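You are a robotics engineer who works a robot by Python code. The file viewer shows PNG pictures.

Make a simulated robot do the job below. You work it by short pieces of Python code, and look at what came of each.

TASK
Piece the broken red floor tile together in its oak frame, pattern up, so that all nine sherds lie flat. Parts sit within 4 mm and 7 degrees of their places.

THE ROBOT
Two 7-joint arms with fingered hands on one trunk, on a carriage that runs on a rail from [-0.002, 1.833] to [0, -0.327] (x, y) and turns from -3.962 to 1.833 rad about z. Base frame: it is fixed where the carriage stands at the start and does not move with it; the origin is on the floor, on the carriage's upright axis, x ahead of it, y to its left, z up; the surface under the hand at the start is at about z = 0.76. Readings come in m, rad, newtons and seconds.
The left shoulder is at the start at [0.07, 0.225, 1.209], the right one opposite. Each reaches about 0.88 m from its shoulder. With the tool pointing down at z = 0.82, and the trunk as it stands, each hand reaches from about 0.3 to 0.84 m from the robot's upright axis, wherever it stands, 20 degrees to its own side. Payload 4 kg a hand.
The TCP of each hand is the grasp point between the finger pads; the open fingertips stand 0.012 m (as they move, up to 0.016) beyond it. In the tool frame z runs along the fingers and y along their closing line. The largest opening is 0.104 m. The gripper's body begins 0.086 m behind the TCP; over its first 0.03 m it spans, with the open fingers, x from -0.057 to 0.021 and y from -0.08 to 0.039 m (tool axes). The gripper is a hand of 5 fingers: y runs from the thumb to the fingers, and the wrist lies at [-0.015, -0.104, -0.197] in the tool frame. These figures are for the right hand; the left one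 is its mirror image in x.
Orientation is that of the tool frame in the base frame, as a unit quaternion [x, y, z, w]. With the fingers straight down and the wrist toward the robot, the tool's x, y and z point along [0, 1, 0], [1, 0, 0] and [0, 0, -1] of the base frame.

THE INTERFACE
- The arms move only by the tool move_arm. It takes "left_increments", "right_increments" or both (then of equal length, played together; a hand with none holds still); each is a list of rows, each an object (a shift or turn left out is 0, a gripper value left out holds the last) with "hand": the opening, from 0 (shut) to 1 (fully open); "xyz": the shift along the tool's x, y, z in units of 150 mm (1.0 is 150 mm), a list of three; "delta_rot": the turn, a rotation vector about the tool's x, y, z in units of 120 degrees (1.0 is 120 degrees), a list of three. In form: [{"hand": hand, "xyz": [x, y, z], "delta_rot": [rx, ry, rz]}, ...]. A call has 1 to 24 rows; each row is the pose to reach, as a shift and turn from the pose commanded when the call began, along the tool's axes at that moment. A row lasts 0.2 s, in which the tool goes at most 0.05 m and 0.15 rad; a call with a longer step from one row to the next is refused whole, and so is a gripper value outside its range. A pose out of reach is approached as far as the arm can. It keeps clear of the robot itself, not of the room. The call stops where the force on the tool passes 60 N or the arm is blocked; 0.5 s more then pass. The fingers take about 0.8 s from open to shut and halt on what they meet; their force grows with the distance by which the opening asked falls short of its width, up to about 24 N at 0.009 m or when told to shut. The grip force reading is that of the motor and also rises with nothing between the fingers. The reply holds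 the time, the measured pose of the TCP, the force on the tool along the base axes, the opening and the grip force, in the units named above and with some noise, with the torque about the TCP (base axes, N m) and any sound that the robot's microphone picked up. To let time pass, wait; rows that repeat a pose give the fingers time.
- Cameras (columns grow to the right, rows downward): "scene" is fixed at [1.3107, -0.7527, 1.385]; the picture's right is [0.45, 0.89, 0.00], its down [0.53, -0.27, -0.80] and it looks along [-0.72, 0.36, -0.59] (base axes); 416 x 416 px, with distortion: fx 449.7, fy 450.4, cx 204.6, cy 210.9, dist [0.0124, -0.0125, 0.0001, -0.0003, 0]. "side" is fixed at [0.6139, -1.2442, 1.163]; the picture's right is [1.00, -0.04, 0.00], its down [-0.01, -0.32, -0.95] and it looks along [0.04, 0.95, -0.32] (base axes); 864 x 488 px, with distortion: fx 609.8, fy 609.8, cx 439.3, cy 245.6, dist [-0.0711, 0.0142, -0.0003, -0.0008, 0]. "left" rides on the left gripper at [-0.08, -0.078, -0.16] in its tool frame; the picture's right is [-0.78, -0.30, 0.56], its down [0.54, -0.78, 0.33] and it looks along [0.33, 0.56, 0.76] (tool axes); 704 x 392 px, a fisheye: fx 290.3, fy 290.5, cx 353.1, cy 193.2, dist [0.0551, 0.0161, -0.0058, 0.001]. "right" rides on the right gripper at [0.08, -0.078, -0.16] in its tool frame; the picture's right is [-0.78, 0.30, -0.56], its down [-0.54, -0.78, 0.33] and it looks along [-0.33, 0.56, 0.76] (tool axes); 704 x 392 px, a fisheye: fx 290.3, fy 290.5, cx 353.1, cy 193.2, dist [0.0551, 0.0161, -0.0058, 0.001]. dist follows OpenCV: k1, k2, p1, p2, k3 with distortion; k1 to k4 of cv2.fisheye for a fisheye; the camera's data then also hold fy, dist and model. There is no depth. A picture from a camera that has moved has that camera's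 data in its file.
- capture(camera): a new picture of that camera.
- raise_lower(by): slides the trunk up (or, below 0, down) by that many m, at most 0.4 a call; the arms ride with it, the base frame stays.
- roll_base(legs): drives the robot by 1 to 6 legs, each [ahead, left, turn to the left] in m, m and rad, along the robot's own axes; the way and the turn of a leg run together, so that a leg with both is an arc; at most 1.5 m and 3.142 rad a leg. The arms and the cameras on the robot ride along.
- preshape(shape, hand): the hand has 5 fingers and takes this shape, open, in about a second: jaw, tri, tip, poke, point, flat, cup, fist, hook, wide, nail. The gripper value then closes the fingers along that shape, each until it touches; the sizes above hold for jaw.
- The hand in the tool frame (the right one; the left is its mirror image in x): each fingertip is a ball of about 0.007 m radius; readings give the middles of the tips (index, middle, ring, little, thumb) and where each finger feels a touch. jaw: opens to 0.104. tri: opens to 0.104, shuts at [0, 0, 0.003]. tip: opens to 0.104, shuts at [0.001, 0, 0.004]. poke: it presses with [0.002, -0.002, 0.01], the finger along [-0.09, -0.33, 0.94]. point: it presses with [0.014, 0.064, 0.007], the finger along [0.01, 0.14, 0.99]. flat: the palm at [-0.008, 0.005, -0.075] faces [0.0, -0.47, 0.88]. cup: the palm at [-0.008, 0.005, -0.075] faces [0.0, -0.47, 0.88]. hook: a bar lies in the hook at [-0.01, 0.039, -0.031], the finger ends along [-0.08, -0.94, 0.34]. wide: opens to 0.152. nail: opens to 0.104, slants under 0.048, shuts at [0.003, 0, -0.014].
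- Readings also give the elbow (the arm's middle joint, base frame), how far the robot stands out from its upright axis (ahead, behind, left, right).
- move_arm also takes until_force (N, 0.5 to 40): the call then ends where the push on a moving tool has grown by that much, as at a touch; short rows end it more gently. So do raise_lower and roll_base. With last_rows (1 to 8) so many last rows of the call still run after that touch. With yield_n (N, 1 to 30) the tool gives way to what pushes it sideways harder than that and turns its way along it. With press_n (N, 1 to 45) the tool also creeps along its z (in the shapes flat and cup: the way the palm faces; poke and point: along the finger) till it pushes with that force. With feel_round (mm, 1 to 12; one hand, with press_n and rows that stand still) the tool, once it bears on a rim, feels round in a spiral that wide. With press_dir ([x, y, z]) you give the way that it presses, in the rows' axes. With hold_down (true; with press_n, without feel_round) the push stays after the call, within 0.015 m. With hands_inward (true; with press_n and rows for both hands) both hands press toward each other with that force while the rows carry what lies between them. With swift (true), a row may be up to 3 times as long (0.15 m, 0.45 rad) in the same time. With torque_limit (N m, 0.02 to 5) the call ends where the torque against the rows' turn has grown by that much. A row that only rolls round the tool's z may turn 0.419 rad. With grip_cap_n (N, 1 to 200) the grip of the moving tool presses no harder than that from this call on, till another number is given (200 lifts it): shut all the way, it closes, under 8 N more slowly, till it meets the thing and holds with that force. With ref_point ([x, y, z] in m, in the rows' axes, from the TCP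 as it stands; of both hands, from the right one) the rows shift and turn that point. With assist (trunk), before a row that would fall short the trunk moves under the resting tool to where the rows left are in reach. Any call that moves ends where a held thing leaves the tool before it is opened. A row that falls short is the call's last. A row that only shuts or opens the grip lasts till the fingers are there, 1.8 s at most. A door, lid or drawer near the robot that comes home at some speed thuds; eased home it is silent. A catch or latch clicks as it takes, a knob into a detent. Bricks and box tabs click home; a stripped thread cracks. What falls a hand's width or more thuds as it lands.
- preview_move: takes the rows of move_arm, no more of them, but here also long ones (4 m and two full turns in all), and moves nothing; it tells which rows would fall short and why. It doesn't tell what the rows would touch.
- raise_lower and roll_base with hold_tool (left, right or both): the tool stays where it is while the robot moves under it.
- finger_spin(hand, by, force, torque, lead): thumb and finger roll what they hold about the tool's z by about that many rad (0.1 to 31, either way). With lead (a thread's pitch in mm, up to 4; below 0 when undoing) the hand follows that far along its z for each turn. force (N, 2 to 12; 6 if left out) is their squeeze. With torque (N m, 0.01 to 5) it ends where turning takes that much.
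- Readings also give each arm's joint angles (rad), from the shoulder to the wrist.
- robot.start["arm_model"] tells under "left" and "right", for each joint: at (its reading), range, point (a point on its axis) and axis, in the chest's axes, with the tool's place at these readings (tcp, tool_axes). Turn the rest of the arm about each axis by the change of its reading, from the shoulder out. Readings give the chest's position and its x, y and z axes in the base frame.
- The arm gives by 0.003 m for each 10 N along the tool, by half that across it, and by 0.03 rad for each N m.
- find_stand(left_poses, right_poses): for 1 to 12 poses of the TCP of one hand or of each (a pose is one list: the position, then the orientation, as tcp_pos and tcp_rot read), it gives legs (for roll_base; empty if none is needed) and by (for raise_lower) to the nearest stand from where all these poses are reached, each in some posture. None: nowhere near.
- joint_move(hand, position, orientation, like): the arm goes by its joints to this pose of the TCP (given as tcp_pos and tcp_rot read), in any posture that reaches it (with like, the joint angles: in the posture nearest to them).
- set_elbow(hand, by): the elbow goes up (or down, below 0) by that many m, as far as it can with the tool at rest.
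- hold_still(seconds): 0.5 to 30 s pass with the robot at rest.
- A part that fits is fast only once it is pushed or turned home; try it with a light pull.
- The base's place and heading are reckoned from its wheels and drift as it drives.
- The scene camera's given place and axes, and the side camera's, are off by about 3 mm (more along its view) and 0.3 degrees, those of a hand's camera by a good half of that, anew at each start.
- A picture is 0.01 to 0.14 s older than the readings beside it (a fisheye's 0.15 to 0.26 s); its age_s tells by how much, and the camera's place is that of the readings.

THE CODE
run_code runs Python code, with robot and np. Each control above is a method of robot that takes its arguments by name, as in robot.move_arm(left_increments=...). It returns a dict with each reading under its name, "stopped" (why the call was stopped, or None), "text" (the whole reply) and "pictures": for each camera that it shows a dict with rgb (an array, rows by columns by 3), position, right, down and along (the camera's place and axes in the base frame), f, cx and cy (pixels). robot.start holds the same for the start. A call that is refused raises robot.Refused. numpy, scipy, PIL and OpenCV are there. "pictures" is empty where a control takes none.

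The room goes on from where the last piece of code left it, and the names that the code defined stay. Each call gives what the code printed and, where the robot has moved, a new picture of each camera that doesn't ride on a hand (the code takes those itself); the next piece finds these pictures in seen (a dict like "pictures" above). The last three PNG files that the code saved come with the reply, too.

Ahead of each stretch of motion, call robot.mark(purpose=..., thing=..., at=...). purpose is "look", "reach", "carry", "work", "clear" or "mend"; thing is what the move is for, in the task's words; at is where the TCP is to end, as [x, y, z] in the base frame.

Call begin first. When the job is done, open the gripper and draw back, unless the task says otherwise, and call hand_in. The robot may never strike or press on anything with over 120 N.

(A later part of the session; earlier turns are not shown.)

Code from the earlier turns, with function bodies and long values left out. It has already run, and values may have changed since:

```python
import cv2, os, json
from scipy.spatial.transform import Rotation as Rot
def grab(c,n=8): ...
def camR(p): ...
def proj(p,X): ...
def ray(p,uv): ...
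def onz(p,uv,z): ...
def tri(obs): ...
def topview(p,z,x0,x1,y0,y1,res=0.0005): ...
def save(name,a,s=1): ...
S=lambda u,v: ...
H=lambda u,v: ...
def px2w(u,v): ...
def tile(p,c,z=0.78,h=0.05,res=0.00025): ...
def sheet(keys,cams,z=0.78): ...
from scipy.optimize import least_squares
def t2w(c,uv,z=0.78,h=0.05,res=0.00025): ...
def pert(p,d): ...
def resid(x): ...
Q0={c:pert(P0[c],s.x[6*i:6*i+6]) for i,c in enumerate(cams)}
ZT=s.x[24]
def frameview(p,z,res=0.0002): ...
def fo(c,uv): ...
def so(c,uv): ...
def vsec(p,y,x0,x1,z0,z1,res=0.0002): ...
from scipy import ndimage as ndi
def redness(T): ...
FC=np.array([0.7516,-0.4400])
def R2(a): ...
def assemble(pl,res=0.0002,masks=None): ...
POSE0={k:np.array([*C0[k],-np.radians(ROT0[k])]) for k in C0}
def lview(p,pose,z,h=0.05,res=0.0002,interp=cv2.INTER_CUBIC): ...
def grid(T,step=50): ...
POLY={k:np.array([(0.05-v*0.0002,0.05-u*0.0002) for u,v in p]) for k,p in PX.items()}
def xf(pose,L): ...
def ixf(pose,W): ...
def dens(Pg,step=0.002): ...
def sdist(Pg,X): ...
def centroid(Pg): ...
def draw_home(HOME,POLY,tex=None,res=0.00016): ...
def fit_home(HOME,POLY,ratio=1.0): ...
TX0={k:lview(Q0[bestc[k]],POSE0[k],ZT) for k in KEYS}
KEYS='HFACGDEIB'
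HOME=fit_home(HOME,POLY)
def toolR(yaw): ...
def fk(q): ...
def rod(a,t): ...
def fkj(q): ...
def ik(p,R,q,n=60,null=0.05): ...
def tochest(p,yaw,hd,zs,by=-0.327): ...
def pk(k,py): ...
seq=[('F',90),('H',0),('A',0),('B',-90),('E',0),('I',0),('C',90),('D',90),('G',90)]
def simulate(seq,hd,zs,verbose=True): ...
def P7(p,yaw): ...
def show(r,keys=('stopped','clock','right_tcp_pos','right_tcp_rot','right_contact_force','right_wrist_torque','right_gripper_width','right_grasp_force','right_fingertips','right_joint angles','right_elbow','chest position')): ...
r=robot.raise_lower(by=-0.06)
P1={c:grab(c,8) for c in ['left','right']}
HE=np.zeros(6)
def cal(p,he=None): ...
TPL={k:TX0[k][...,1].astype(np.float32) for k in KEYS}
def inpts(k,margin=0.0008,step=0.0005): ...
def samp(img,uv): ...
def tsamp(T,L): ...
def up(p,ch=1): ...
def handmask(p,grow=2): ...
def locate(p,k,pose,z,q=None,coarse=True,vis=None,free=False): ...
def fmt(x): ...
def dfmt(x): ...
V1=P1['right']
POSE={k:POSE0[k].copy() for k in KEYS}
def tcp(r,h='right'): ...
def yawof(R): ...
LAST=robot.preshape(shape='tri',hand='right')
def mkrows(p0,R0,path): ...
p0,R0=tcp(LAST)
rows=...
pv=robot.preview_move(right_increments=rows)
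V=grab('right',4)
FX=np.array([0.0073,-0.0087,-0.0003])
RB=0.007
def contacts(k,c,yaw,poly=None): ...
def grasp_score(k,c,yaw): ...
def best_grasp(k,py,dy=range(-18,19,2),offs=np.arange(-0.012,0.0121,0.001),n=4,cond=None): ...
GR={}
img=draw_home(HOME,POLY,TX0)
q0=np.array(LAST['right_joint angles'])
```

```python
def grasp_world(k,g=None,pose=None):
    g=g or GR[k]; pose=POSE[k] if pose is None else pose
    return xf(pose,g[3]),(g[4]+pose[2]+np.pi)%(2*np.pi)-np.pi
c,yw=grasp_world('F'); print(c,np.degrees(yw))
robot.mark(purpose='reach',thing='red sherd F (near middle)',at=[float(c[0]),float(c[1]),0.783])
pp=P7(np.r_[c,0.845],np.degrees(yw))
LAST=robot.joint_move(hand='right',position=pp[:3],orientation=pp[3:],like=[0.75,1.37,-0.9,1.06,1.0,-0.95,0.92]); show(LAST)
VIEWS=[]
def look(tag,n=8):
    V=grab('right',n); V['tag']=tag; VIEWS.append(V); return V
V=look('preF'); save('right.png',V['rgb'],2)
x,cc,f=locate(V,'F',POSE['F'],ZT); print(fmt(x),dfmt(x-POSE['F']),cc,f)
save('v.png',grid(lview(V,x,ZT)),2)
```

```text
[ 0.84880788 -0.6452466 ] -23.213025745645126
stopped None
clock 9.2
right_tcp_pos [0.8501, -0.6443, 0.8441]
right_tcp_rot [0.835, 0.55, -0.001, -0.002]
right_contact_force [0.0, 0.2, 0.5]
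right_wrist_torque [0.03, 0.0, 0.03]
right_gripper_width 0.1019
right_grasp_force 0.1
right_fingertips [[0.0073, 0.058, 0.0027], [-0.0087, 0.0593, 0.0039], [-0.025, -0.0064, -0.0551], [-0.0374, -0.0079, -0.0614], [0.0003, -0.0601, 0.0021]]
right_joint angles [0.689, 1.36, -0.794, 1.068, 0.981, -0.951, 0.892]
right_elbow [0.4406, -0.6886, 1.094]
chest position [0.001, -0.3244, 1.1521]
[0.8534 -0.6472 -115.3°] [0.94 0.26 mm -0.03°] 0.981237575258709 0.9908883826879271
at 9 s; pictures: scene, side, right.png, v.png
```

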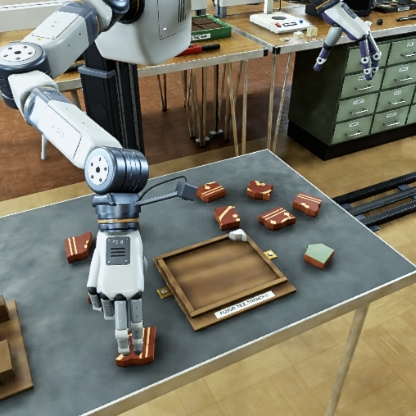

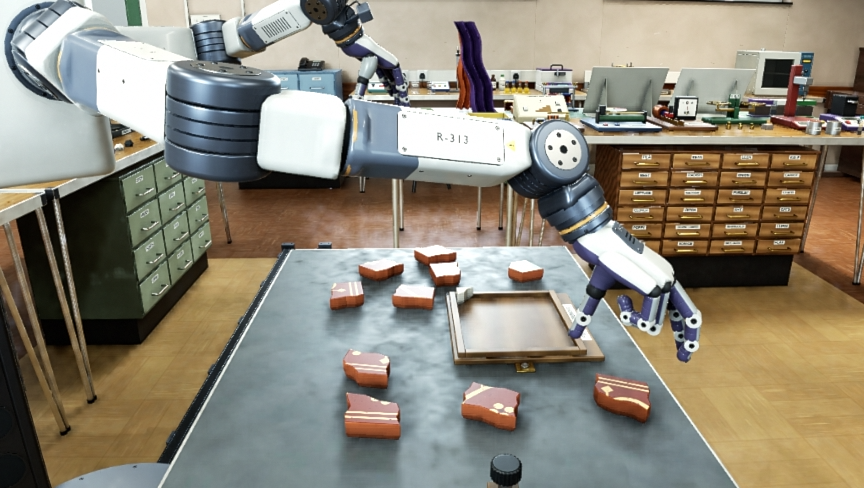

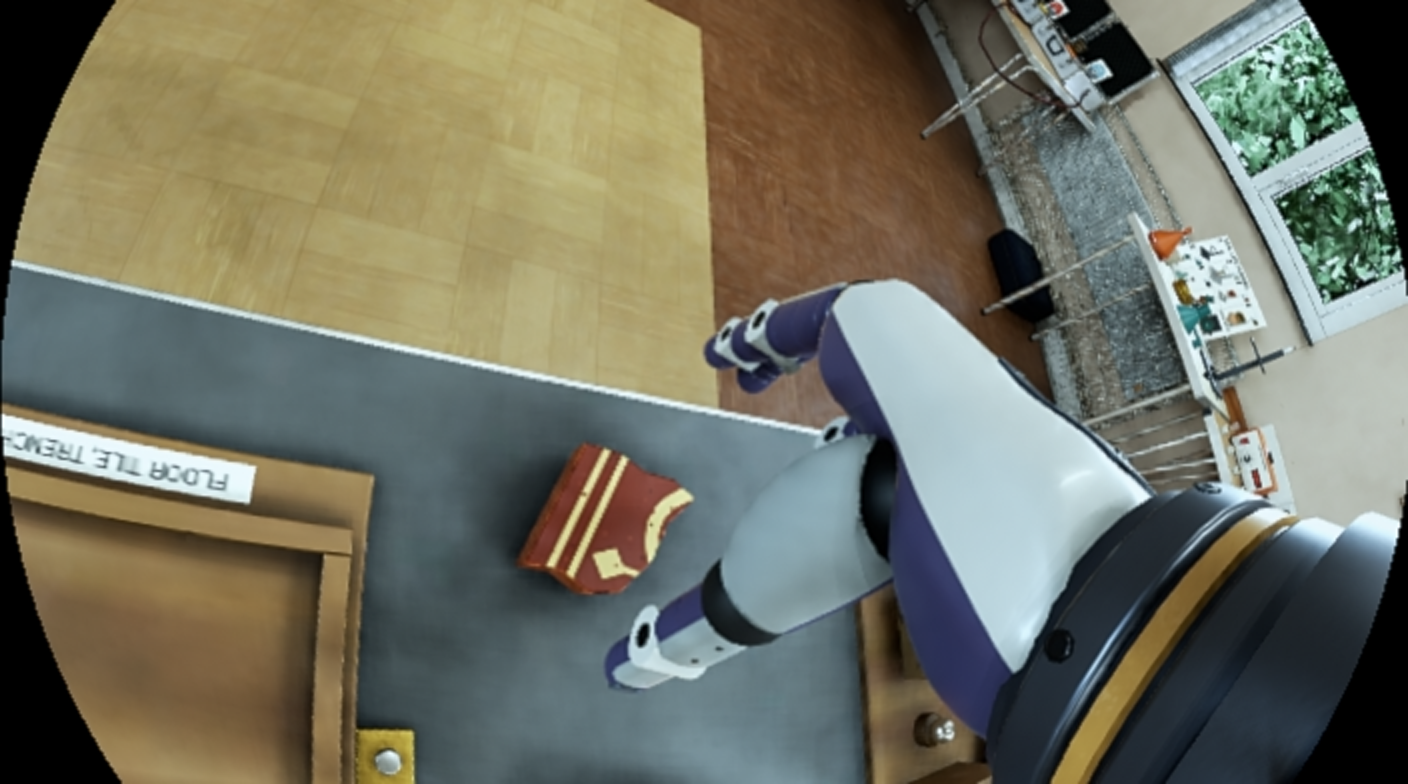

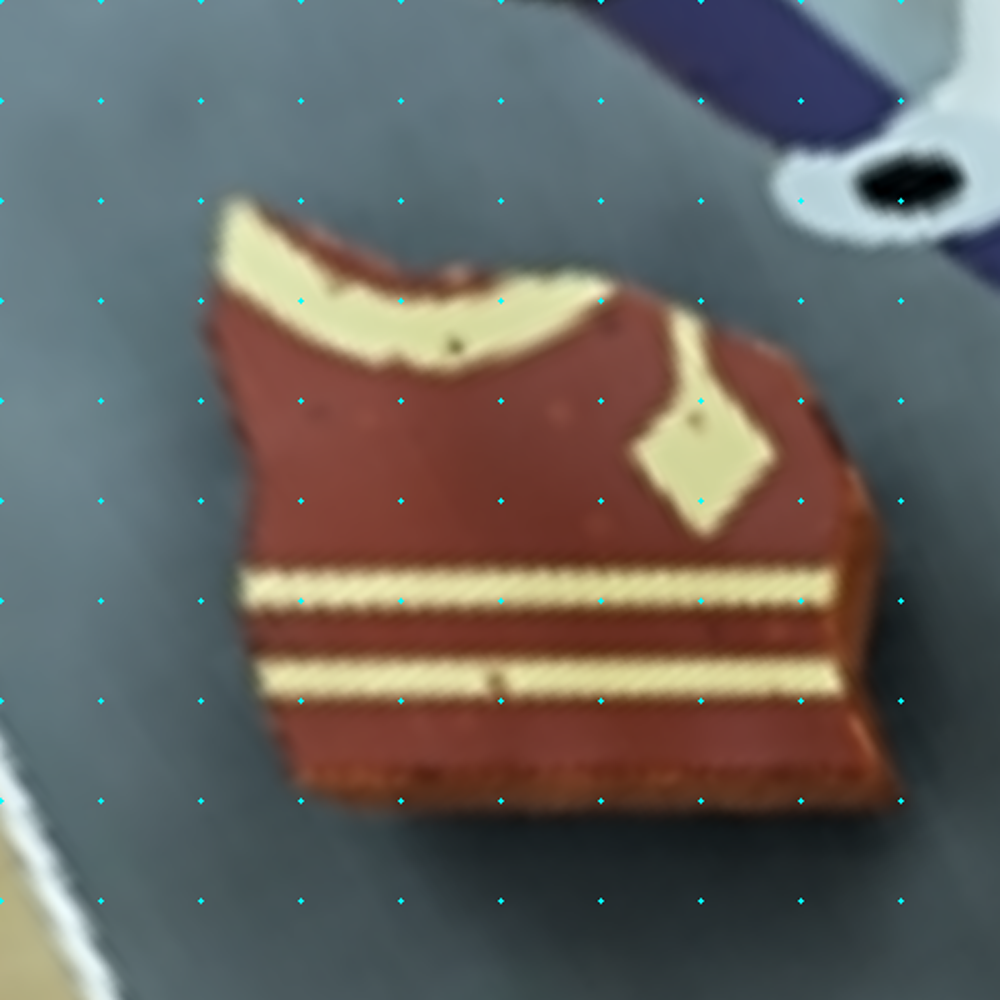

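```python
def setpoly(k,pts,s=0.0001): POLY[k]=np.array([(0.05-v*s,0.05-u*s) for u,v in pts])
def settpl(k,V,x,z=None):
    T=lview(cal(V),x,ZT if z is None else z); TX0[k]=T; TPL[k]=T[...,1].astype(np.float32)
setpoly('F',[(228,196),(410,272),(600,273),(790,355),(848,485),(830,635),(872,764),(292,768),(243,605),(255,465),(205,315)])
POSE['F']=x; settpl('F',V,x)
GR['F']=best_grasp('F',90,n=5)
# tool pose from the averaged camera pose
def rd(n=8):
    rs=[robot.capture(camera='right') for _ in range(n)]
    return rs
rs=rd(8); print(rs[0].keys())
print(np.std([q['pictures']['right']['position'] for q in rs],0))
```

```text
F score 1.12 yaw 92 off -2mm width 60.7 dy -0.1 normals [-7, 16, -1]
F score 1.26 yaw 92 off -1mm width 60.6 dy 0.3 normals [-6, 16, 5]
F score 1.64 yaw 90 off 0mm width 60.3 dy -0.3 normals [-5, 18, 7]
F score 1.73 yaw 90 off 1mm width 60.0 dy 0.1 normals [-1, 18, 7]
F score 1.90 yaw 92 off 0mm width 60.3 dy 0.7 normals [-2, 16, 9]
dict_keys(['stopped', 'text', 'taken', 'pictures'])
[0.00000000e+00 1.11022302e-16 0.00000000e+00]
at 9 s; pictures: none, as the robot has not moved
```

```python
def ease(n): 
    t=np.arange(1,n+1)/n; return t*t*(3-2*t)
def go(path,**kw):
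    """path: list of (pos,yaw,hand) in the base frame, relative to the measured pose now"""
    global LAST
    p0,R0=tcp(LAST); R0=toolR(yawof(R0))
    rows=mkrows(p0,R0,[(p,toolR(y),h) for p,y,h in path])
    LAST=robot.move_arm(right_increments=rows,**kw); return LAST
def here():
    p,R=tcp(LAST); return p,yawof(R)
def line(p1,y1,n,h=None,p0=None,y0=None):
    a,b=here(); p0=a if p0 is None else p0; y0=b if y0 is None else y0
    return [(p0+(np.array(p1)-p0)*t,y0+(y1-y0)*t,h) for t in ease(n)]
def brief(r=None):
    r=r or LAST; p,R=tcp(r)
    print('stop',r['stopped'],'t',r['clock'],'tcp',p,'yaw %.1f'%np.degrees(yawof(R)),'tilt',np.round(np.degrees(R[:2,2]),1),'F',r['right_contact_force'],'w',r['right_gripper_width'],'g',r['right_grasp_force'])
    print('   tips',[r['right_fingertips'][i] for i in (0,1,4)],'q',r['right_joint angles'],{k:v for k,v in r.items() if 'touch' in k or 'sound' in k or 'heard' in k})
c,yw=grasp_world('F')
go(line(np.r_[c,0.780],yw,5,h=0.73)); brief(); print(LAST['text'])
V=look('atF'); save('right.png',V['rgb'][100:380,200:500],4)
x,cc,f=locate(V,'F',POSE['F'],ZT,coarse=False); print(fmt(x),dfmt(x-POSE['F']),cc,f)
```

```text
stop None t 10.6 tcp [ 0.8481 -0.6477  0.7894] yaw -23.4 tilt [-0.4  0.7] F [1.6, -0.4, 13.7] w 0.0781 g 0.0
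   tips [[0.0082, 0.0456, 0.0038], [-0.0087, 0.0456, 0.0034], [0.0001, -0.048, 0.0031]] q [0.627, 1.285, -0.805, 0.965, 0.974, -0.841, 0.894] {'right_touch': [None, None, None, None, [0.0024, -0.0535, 0.0108]]}
clock: 10.6
left_tcp_pos: [0.5455, -0.0231, 1.0355]
left_tcp_rot: [0.449, 0.894, 0.001, 0.001]
left_contact_force: [0.7, -0.1, -0.1]
left_wrist_torque: [-0.01, 0.03, -0.01]
left_gripper_width: 0.1037
left_grasp_force: 0.1
left_shape: jaw
left_fingertips: [[-0.0066, 0.058, 0.0037], [0.0117, 0.0589, 0.0044], [0.0288, 0.0598, 0.0001], [0.0432, 0.0569, -0.0184], [-0.0001, -0.0587, 0.0018]]
left_joint angles: [1.545, 0.045, -1.286, 1.353, 0.862, -1.625, 1.19]
left_elbow: [0.197, 0.0955, 1.1486]
right_tcp_pos: [0.8481, -0.6477, 0.7894]
right_tcp_rot: [0.836, 0.549, 0.0, -0.007]
right_contact_force: [1.6, -0.4, 13.7]
right_wrist_torque: [0.29, 0.66, -0.07]
right_gripper_width: 0.0781
right_grasp_force: 0.0
right_shape: tri
right_fingertips: [[0.0082, 0.0456, 0.0038], [-0.0087, 0.0456, 0.0034], [-0.025, -0.0064, -0.0551], [-0.036, -0.0077, -0.0622], [0.0001, -0.048, 0.0031]]
right_touch: [-, -, -, -, [0.0024, -0.0535, 0.0108]]
right_joint angles: [0.627, 1.285, -0.805, 0.965, 0.974, -0.841, 0.894]
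right_elbow: [0.4427, -0.6786, 1.0716]
right joints allow a turn about the tool's z of: [1.047, -1.047]
trunk travel left (down, up): [-0.644, 0.296]
robot x, y, heading: [-0.0031, -0.3246, 0.643]
stands out: [1.522, 0.235, 1.981, 0.838]
chest position: [-0.0016, -0.3234, 1.1512]
chest axes: [[0.8011, 0.5985, 0.001], [-0.5985, 0.8011, -0.0016], [-0.0018, 0.0007, 1.0]]
numpy/lib/_function_base_impl.py:571: RuntimeWarning: Mean of empty slice.
  avg = a.mean(axis, **keepdims_kw)
numpy/_core/_methods.py:136: RuntimeWarning: invalid value encountered in divide
  ret = um.true_divide(
numpy/lib/_function_base_impl.py:3057: RuntimeWarning: Degrees of freedom <= 0 for slice
  c = cov(x, y, rowvar, dtype=dtype)
numpy/lib/_function_base_impl.py:2914: RuntimeWarning: divide by zero encountered in divide
  c *= np.true_divide(1, fact)
numpy/lib/_function_base_impl.py:2914: RuntimeWarning: invalid value encountered in multiply
  c *= np.true_divide(1, fact)
[0.8650 -0.6340 -87.1°] [11.57 13.24 mm 28.23°] nan 0.0
at 11 s; pictures: scene, side, right.png
```

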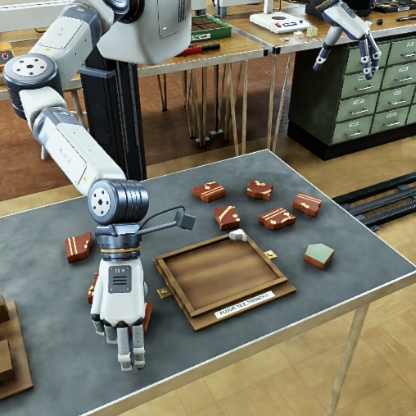

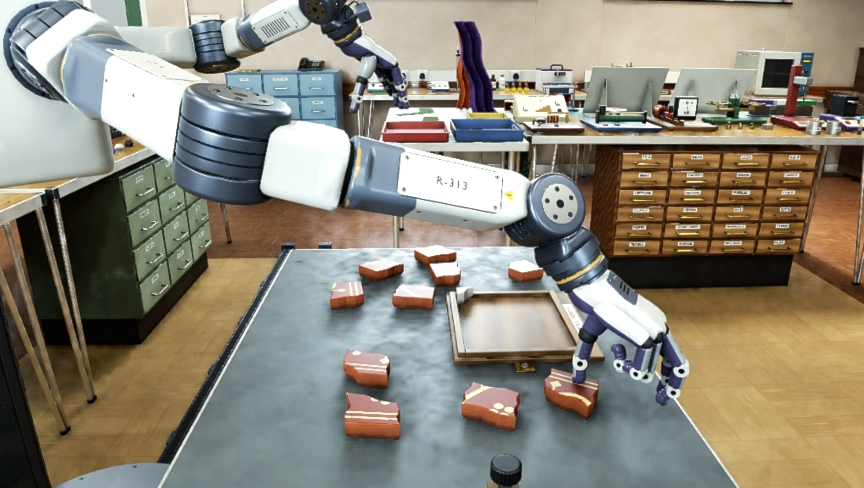

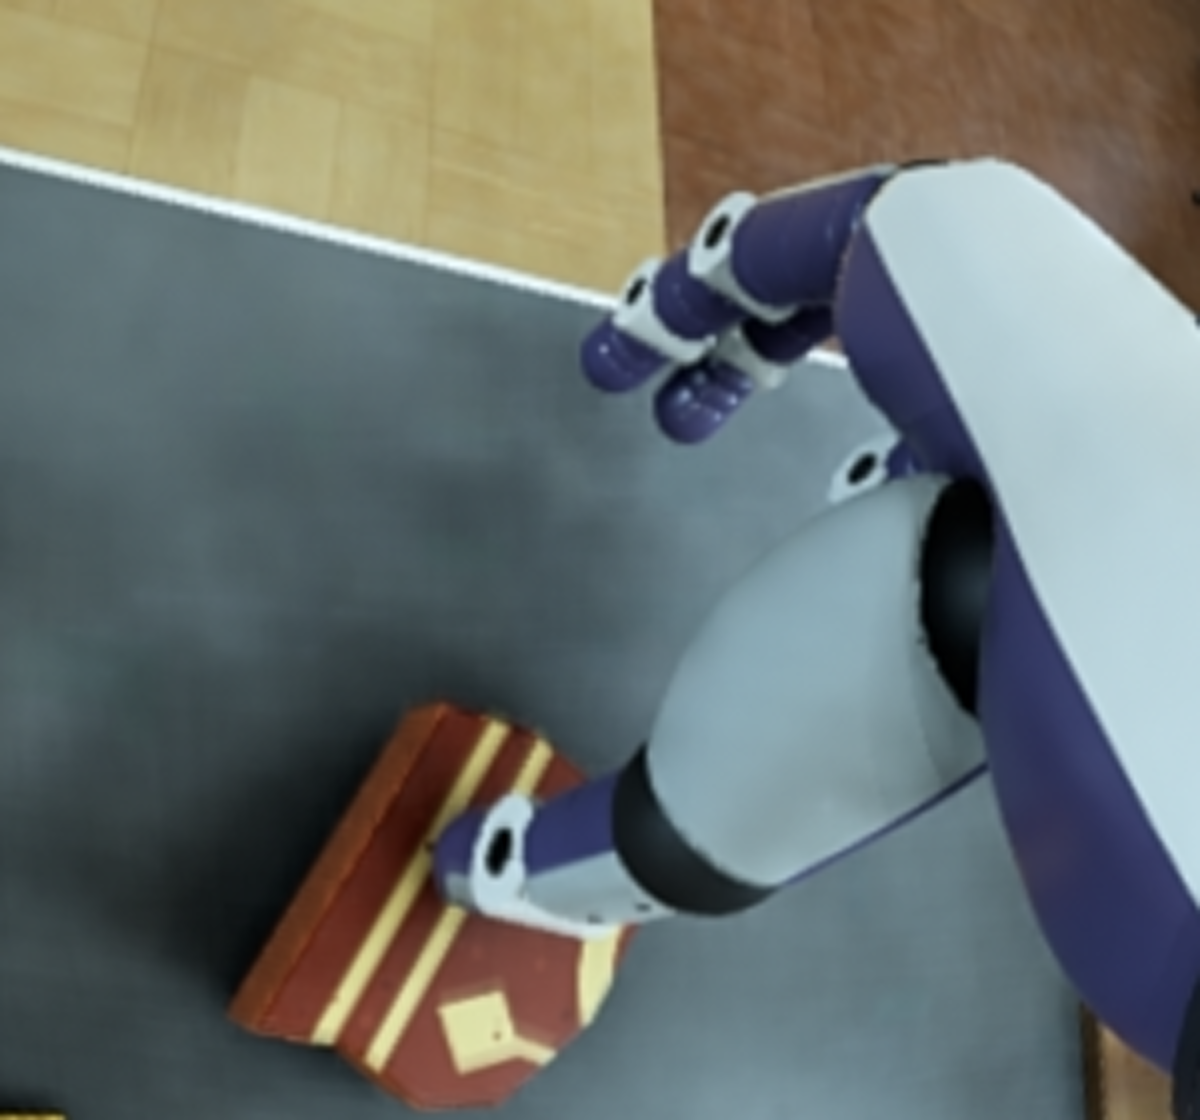

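```python
g=onz(cal(V),np.array([[200+490/4,100+1030/4]]),ZT)[0]
dL=np.array([0.05-455*1e-4,0.05-703*1e-4])
guess=np.r_[g[:2]-R2(POSE['F'][2])@dL,POSE['F'][2]]
x,cc,f=locate(V,'F',guess,ZT,coarse=0.006); print(fmt(x),dfmt(x-POSE['F']),cc,f)
XF=x
SC=grab('scene',4); SD=grab('side',4)
def fixcam(p,c):
    q=dict(Q0[c]); q={k:v for k,v in q.items() if not k.startswith('_')}; q['rgb']=p['rgb']; return q
SC=fixcam(SC,'scene'); SD=fixcam(SD,'side')
for k in 'ABCDEH':
    x,cc,f=locate(SC,k,POSE0[k],ZT,q=SC,coarse=False); print(k,dfmt(x-POSE0[k]),round(cc,2),round(f,2))
save('v.png',SD['rgb'][280:460,420:720],4)
save('v2.png',topview(SD,ZT,0.40,0.92,-0.80,-0.10,0.0007))
```

```text
[0.7975 -0.6383 -122.2°] [-55.95 8.90 mm -6.87°] 0.92651981832309 0.6160200482643401
A [0.08 -0.29 mm -0.17°] 0.92 0.91
B [0.11 -0.16 mm 0.09°] 0.97 0.91
C [0.05 -0.07 mm 0.25°] 0.98 0.96
D [-0.05 -0.03 mm -0.30°] 0.96 0.9
E [0.19 0.08 mm 0.00°] 0.91 0.91
H [0.00 0.00 mm 0.00°] nan 0.0
at 11 s; pictures: v.png, v2.png
```

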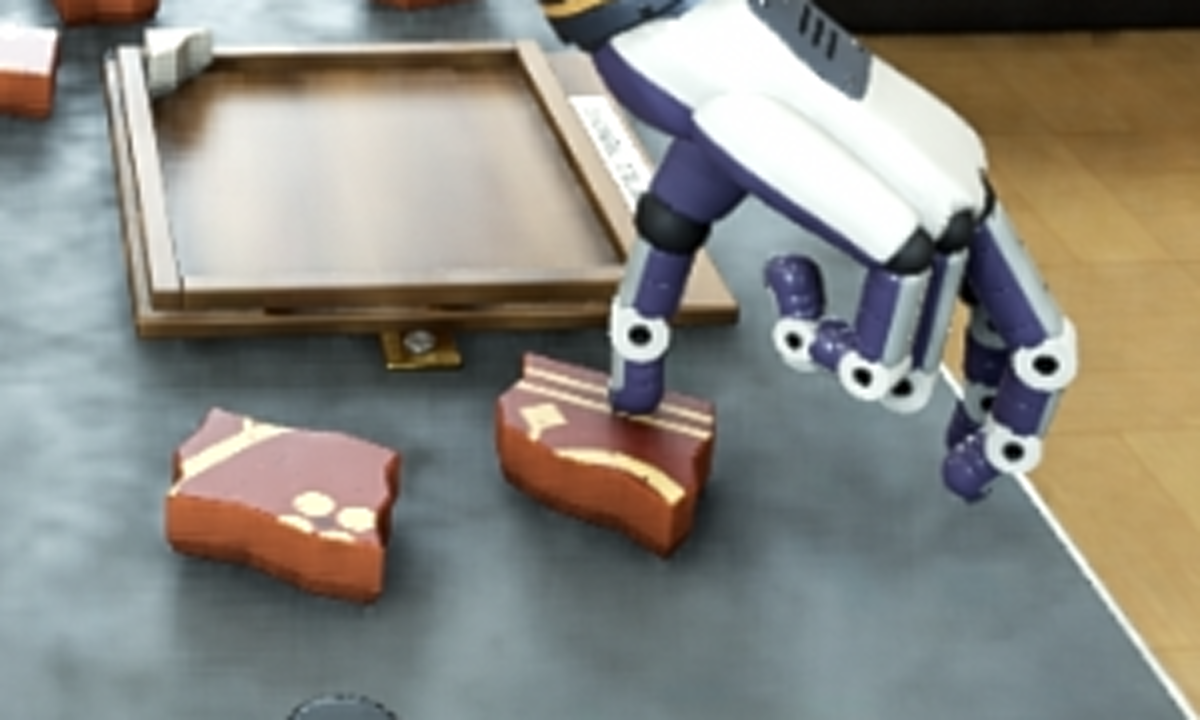

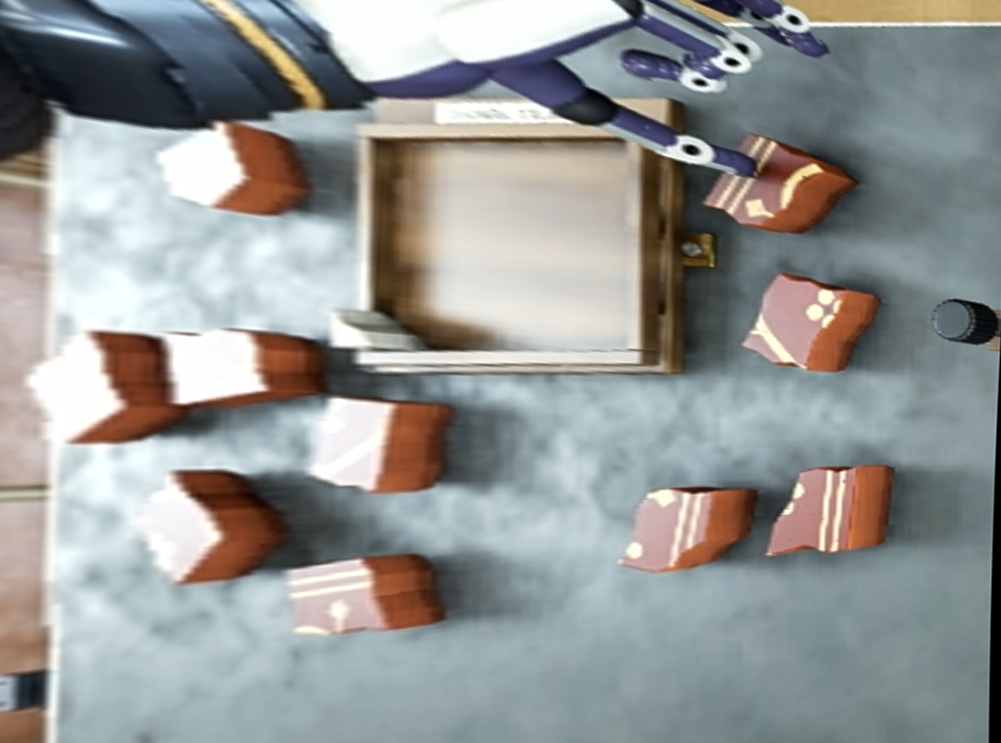

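```python
CMD=(np.r_[c,0.780],yw)   # last aim, in the readings' terms
def go(path,base=None,**kw):
    global LAST,CMD
    p0,y0=base or here()
    rows=mkrows(p0,toolR(y0),[(p,toolR(y),h) for p,y,h in path])
    LAST=robot.move_arm(right_increments=rows,**kw); CMD=(np.array(path[-1][0]),path[-1][1]); return LAST
POSE['F']=XF
c1,yw1=grasp_world('F'); print(c1,np.degrees(yw1))
robot.mark(purpose='mend',thing='red sherd F (near middle)',at=[float(c1[0]),float(c1[1]),0.802])
path=[(np.r_[c,0.797],yw,None),(np.r_[c+(c1-c)*0.15,0.808],yw+(yw1-yw)*0.15,None),(np.r_[c+(c1-c)*0.55,0.810],yw+(yw1-yw)*0.55,None),(np.r_[c+(c1-c)*0.9,0.806],yw+(yw1-yw)*0.9,None),(np.r_[c1,0.802],yw1,None)]
go(path,base=CMD); brief()
V=look('preF2'); save('right.png',V['rgb'][100:380,200:500],4)
x,cc,f=locate(V,'F',POSE['F'],ZT,coarse=0.004); print(fmt(x),dfmt(x-POSE['F']),cc,f)
```

```text
[ 0.79358711 -0.63616662] -30.11480497885519
stop None t 12.3 tcp [ 0.7928 -0.6372  0.8032] yaw -30.0 tilt [0. 0.] F [0.5, -0.1, 1.1] w 0.0747 g 0.1
   tips [[0.0082, 0.0456, 0.0038], [-0.0087, 0.0456, 0.0034], [-0.001, -0.0461, 0.0031]] q [0.475, 1.478, -0.841, 1.337, 0.895, -0.927, 1.33] {}
[0.7946 -0.6363 -122.8°] [-2.87 2.07 mm -0.58°] 0.9858761708236876 0.993317245219974
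at 12 s; pictures: scene, side, right.png
```

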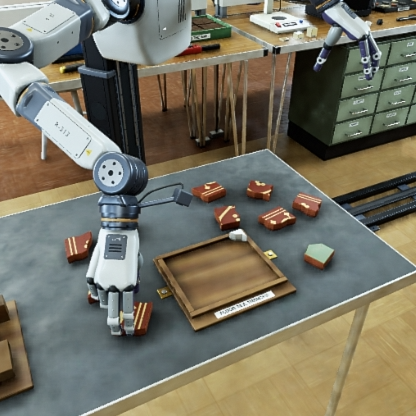

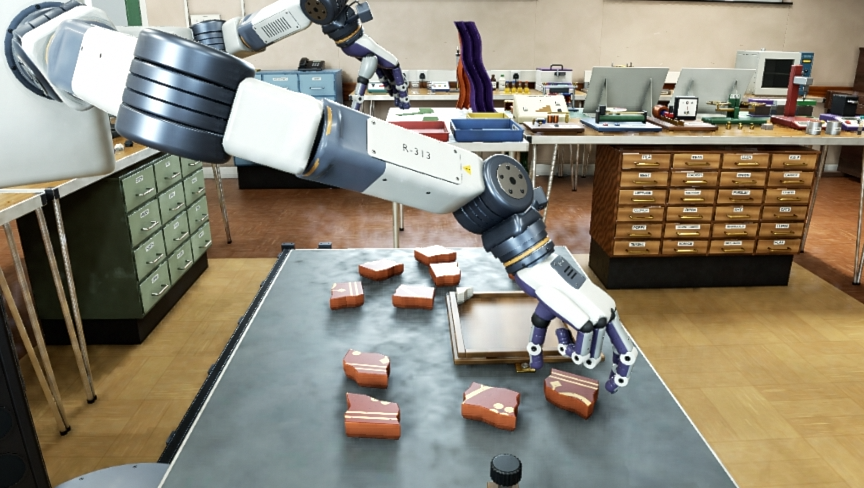

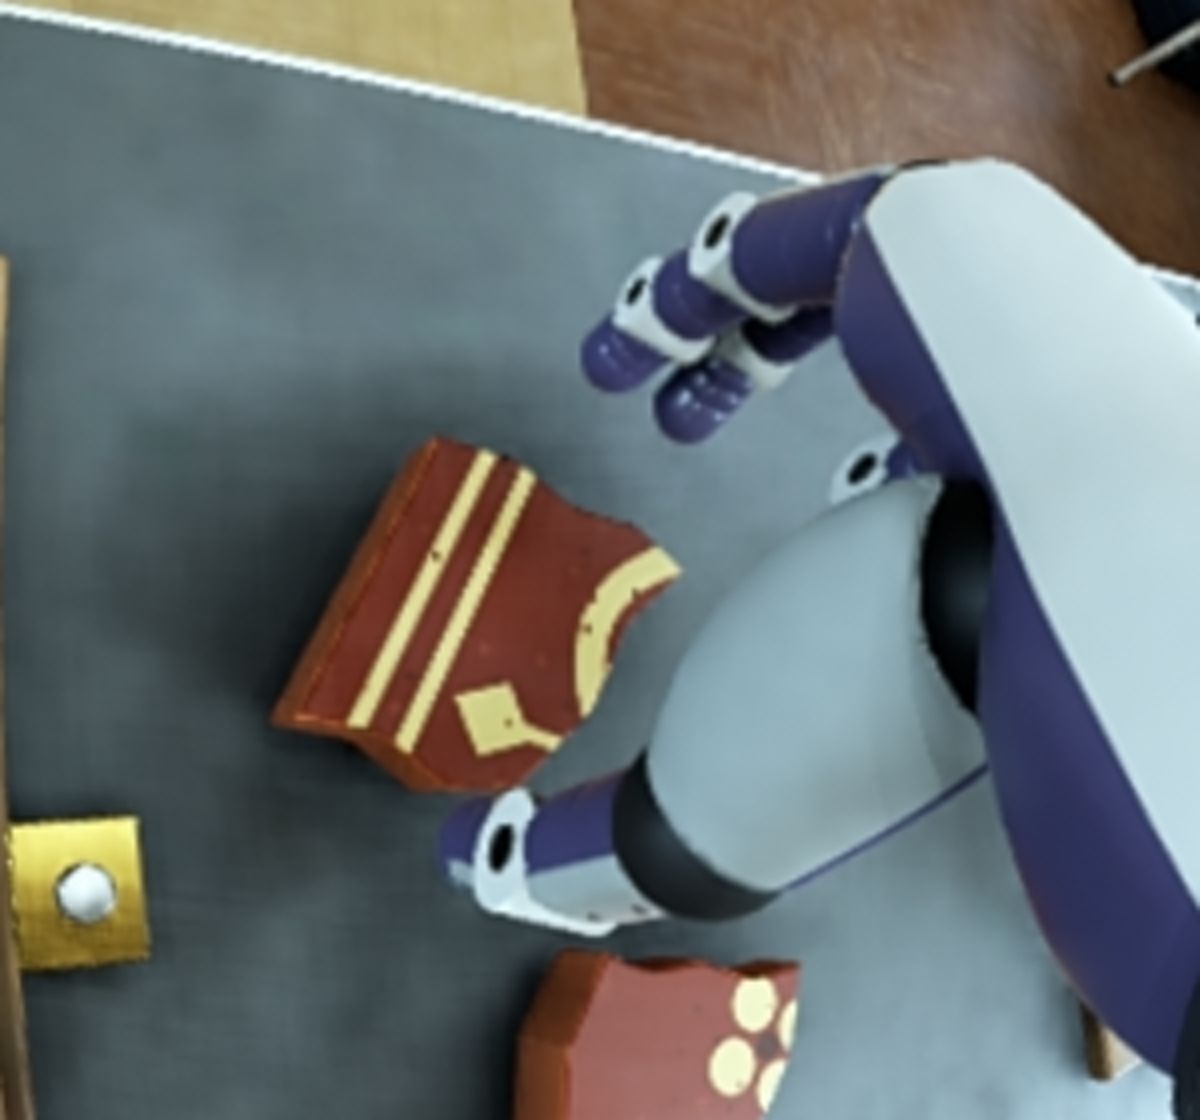

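```python
POSE['F']=x; FX=np.array([0.0082,-0.0087,-0.0008])
c,yw=grasp_world('F')
robot.mark(purpose='reach',thing='red sherd F (near middle)',at=[float(c[0]),float(c[1]),0.7775])
p,y=here(); tg=np.r_[c,0.7775]
path=[(np.r_[c,0.796],yw,None),(np.r_[c,0.786],yw,None),(np.r_[c,0.7795],yw,None),(tg,yw,None)]
go(path); brief()
V=look('atF'); x,cc,f=locate(V,'F',POSE['F'],ZT,coarse=False); print(fmt(x),dfmt(x-POSE['F']),cc,f)
if np.hypot(*(x-POSE['F'])[:2])<0.003 and abs(LAST['right_contact_force'][2])<3:
    LAST=robot.move_arm(right_increments=[{'hand':0.0}],grip_cap_n=14); brief()
    V=look('gripF'); x,cc,f=locate(V,'F',POSE['F'],ZT,coarse=False); print(fmt(x),dfmt(x-POSE['F']),cc,f)
    x6,cc,f=locate(V,'F',x,ZT,coarse=False,free=True); print(fmt(x6),cc,f)
save('right.png',V['rgb'][100:380,200:500],4)
save('v.png',robot.capture(camera='side')['pictures']['side']['rgb'][300:440,480:680],5)
```

```text
stop None t 13.6 tcp [ 0.7911 -0.634   0.7776] yaw -30.7 tilt [0.  0.2] F [0.0, -0.7, -0.5] w 0.0747 g 0.1
   tips [[0.0082, 0.0456, 0.0038], [-0.0087, 0.0456, 0.0034], [-0.001, -0.0461, 0.0031]] q [0.456, 1.431, -0.852, 1.306, 0.848, -0.909, 1.374] {}
[0.7951 -0.6391 -122.9°] [0.48 -2.85 mm -0.14°] 0.9732327831680795 0.9679784666790422
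stop None t 15.3 tcp [ 0.7912 -0.6339  0.7773] yaw -30.7 tilt [0.  0.2] F [0.0, 0.3, -1.1] w 0.0558 g 13.9
   tips [[0.0087, 0.0356, 0.0033], [-0.0088, 0.0367, 0.0041], [0.0006, -0.036, 0.0039]] q [0.456, 1.431, -0.852, 1.306, 0.848, -0.909, 1.374] {'right_touch': [[0.0088, 0.0312, 0.0048], [-0.0103, 0.031, 0.0039], None, None, [-0.0015, -0.0311, 0.003]]}
[0.7961 -0.6396 -122.8°] [1.43 -3.32 mm 0.01°] 0.9646788176537813 0.9614813439762391
[0.7960 -0.6393 -122.8°] dz 0.4mm tilt 0.5 -0.3 0.9655860911923325 0.9617597920920735
at 15 s; pictures: scene, side, right.png, v.png
```

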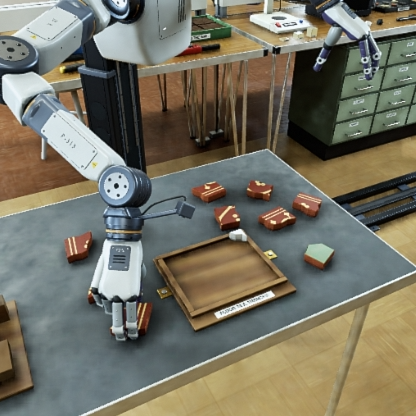

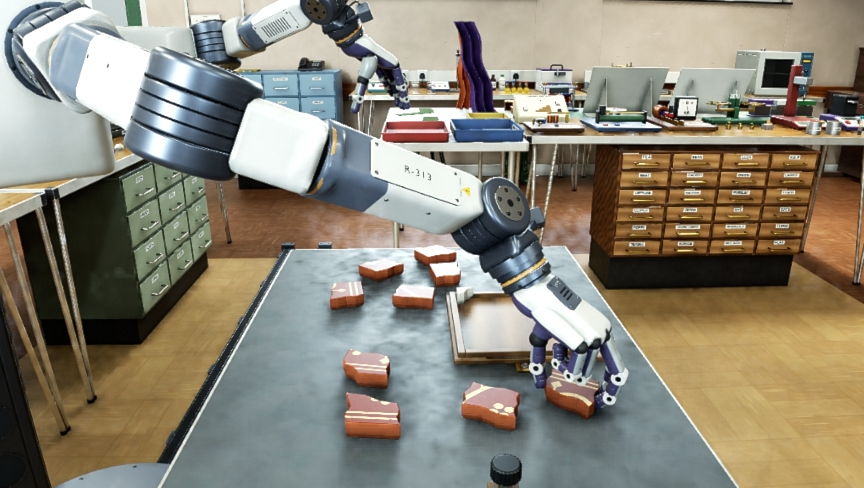

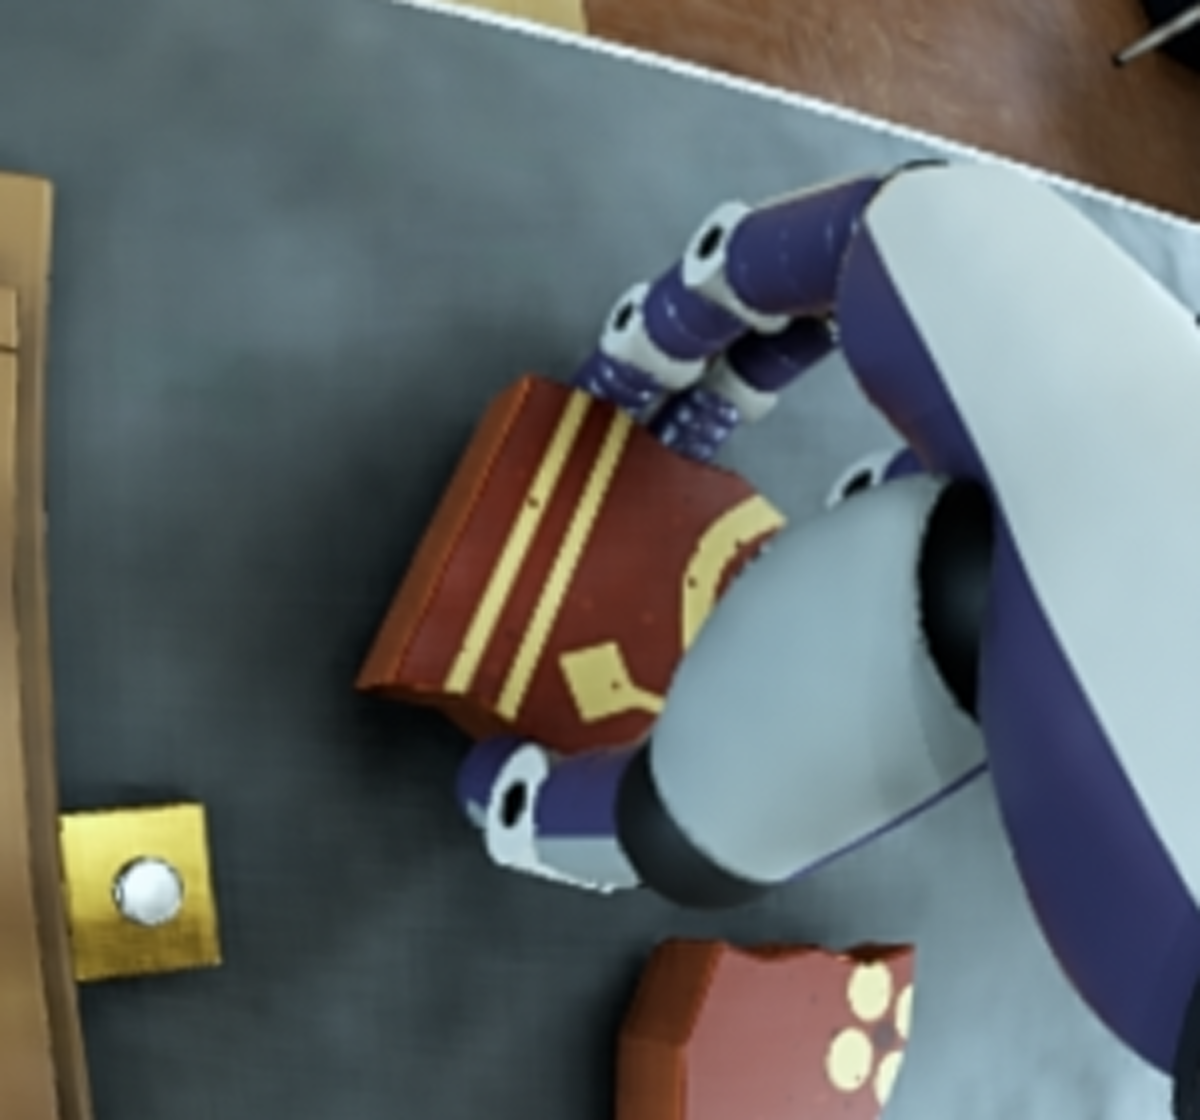

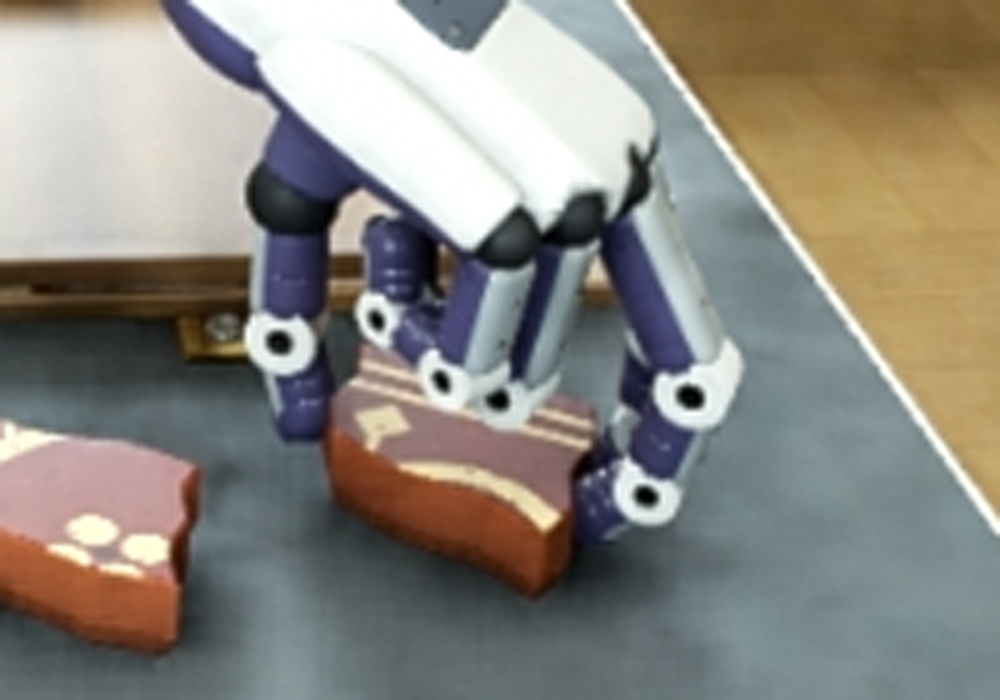

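```python
for V in VIEWS:
    print(V['tag'],np.round(V['position'],4),np.round(V['along'],4),np.round(V['right'],4))
def tabc(V):
    T=topview(cal(V),0.7615,0.73,0.77,-0.58,-0.54,0.0001); return T
save('v.png',np.hstack([grid(tabc(V)) for V in VIEWS]))
for V in VIEWS[1:]:
    x,cc,f=locate(V,'G',POSE0['G'],ZT,coarse=False); print(V['tag'],dfmt(x-POSE0['G']),round(cc,2),round(f,2))
```

```text
preF [ 0.8118 -0.5399  1.0056] [ 0.3752 -0.5265 -0.7629] [-0.0344 -0.8304  0.5561]
atF [ 0.8109 -0.5447  0.9517] [ 0.3716 -0.5196 -0.7694] [-0.0299 -0.835   0.5494]
preF2 [ 0.7666 -0.5284  0.9639] [ 0.3139 -0.5685 -0.7605] [-0.131  -0.8193  0.5583]
atF [ 0.7661 -0.5256  0.9379] [ 0.3059 -0.5736 -0.7598] [-0.1417 -0.8166  0.5595]
gripF [ 0.7663 -0.5255  0.9376] [ 0.3056 -0.5739 -0.7597] [-0.1418 -0.8164  0.5597]
atF [0.00 0.00 mm 0.00°] nan 0.0
preF2 [0.04 -1.42 mm 0.03°] 0.97 0.63
atF [-0.07 -4.50 mm 0.18°] 0.96 0.61
gripF [0.09 -4.43 mm 0.11°] 0.95 0.61
at 15 s; pictures: v.png
```

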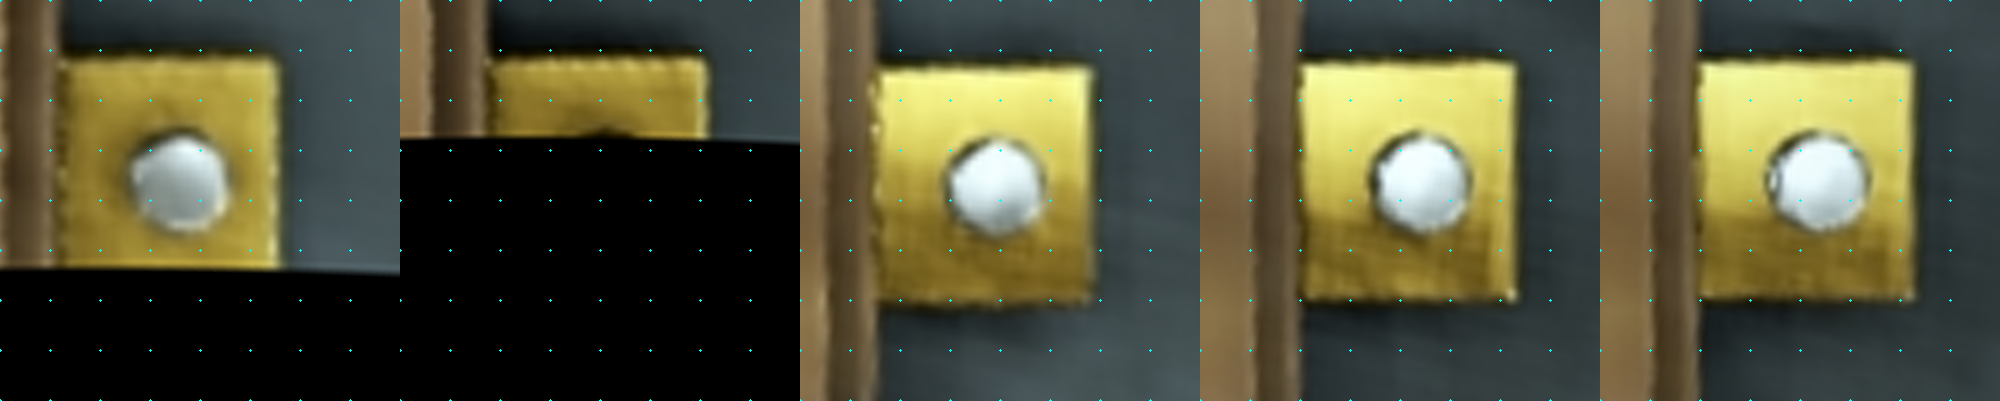

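```python
def trap(n,ramp=2.5):
    t=np.arange(n)+0.5; v=np.minimum(1,np.minimum(t,n-t)/ramp); s=np.cumsum(v); return s/s[-1]
def arc(p1,y1,zc,p0=None,y0=None,hand=None,lead=1,tail=1,vmax=0.042,via=None,handfrom=2):
    a,b=here(); p0=a if p0 is None else np.array(p0); y0=b if y0 is None else y0; p1=np.array(p1)
    d=np.linalg.norm((p1-p0)[:2])
    for n in range(4,25):
        s=trap(n); 
        if np.diff(np.r_[0,s]).max()*d<=vmax and np.diff(np.r_[0,s]).max()*abs(y1-y0)<=0.147: break
    s=np.r_[np.zeros(lead),s,np.ones(tail)]; N=len(s); i=np.arange(1,N+1)
    sm=lambda t:(lambda u:u*u*(3-2*u))(np.clip(t,0,1))
    z=p0[2]+(zc-p0[2])*sm(i/(lead+1.5))+(p1[2]-zc)*sm((i-(N-tail-2.5))/(tail+2.5))
    out=[]
    for j,(t,zz) in enumerate(zip(s,z)):
        xy=p0[:2]+(p1-p0)[:2]*t
        if via is not None: xy=xy+np.array(via)*4*t*(1-t)
        out.append((np.r_[xy,zz],y0+(y1-y0)*t,hand if j>=handfrom else None))
    return out
def check(path,base=None):
    p0,y0=base or here(); rows=mkrows(p0,toolR(y0),[(p,toolR(y),h) for p,y,h in path])
    P=np.array([p0]+[t[0] for t in path]); Y=np.array([y0]+[t[1] for t in path])
    t=robot.preview_move(right_increments=rows)['text'].split('\n')[0]
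    print(len(rows),'rows, max step %.3f m %.3f rad;'%(np.linalg.norm(np.diff(P,axis=0),axis=1).max(),np.abs(np.diff(Y)).max()),t)
    return 'fall short' not in t
def set_hold(k,x,z):
    global HOLD
    p,y=here(); HOLD=dict(k=k,xy=R2(y).T@(x[:2]-p[:2]),a=x[2]-y,dz=z-p[2])
def held_pose():
    p,y=here(); return np.r_[p[:2]+R2(y)@HOLD['xy'],y+HOLD['a']],p[2]+HOLD['dz']
def wrap(a): return (a+np.pi)%(2*np.pi)-np.pi
def tcp_for(pose,ztop):
    y=wrap(pose[2]-HOLD['a']); return np.r_[pose[:2]-R2(y)@HOLD['xy'],ztop-HOLD['dz']],y
ZF=0.7875; ZR=0.7745
set_hold('F',np.array([0.7961,-0.6396,np.radians(-122.8)]),ZT); VG=VIEWS[-1]
tgt=np.r_[FC+HOME['F'][:2],HOME['F'][2]]
p1,y1=tcp_for(tgt,ZF+0.016); print(p1,np.degrees(y1))
path=arc(p1,y1,0.825)
if check(path):
    robot.mark(purpose='carry',thing='red sherd F (near middle)',at=[float(p1[0]),float(p1[1]),float(p1[2]-0.016)])
    go(path); brief()
    V=look('hovF'); save('right.png',V['rgb'],2)
    hp,hz=held_pose(); x,cc,f=locate(V,'F',hp,hz,coarse=False); print(fmt(x),dfmt(x-hp),cc,f)
    print(fmt(locate(V,'F',x,hz,coarse=False,free=True)[0]))
    save('v.png',frameview(cal(V),ZR))
```

```text
[ 0.70320254 -0.4446657   0.80122957] 92.046456159538
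19 rows, max step 0.026 m 0.147 rad; every row is in reach
stop None t 19.5 tcp [ 0.7029 -0.445   0.8016] yaw 92.2 tilt [0.1 0.1] F [0.0, 1.0, -0.7] w 0.0548 g 14.2
   tips [[0.0086, 0.0363, 0.004], [-0.0088, 0.0367, 0.0041], [0.0006, -0.036, 0.0039]] q [0.648, 1.325, -0.864, 1.251, 2.094, -1.087, -1.34] {'right_touch': [[0.0097, 0.031, 0.0041], [-0.0102, 0.031, 0.003], None, None, [-0.0018, -0.0303, 0.0028]]}
[0.7059 -0.4408 1.3°] [0.90 -2.96 mm 1.27°] 0.9783680711740492 0.9594393911267867
[0.7068 -0.4400 1.4°] dz -1.8mm tilt 0.7 0.4
at 20 s; pictures: scene, side, right.png, v.png
```

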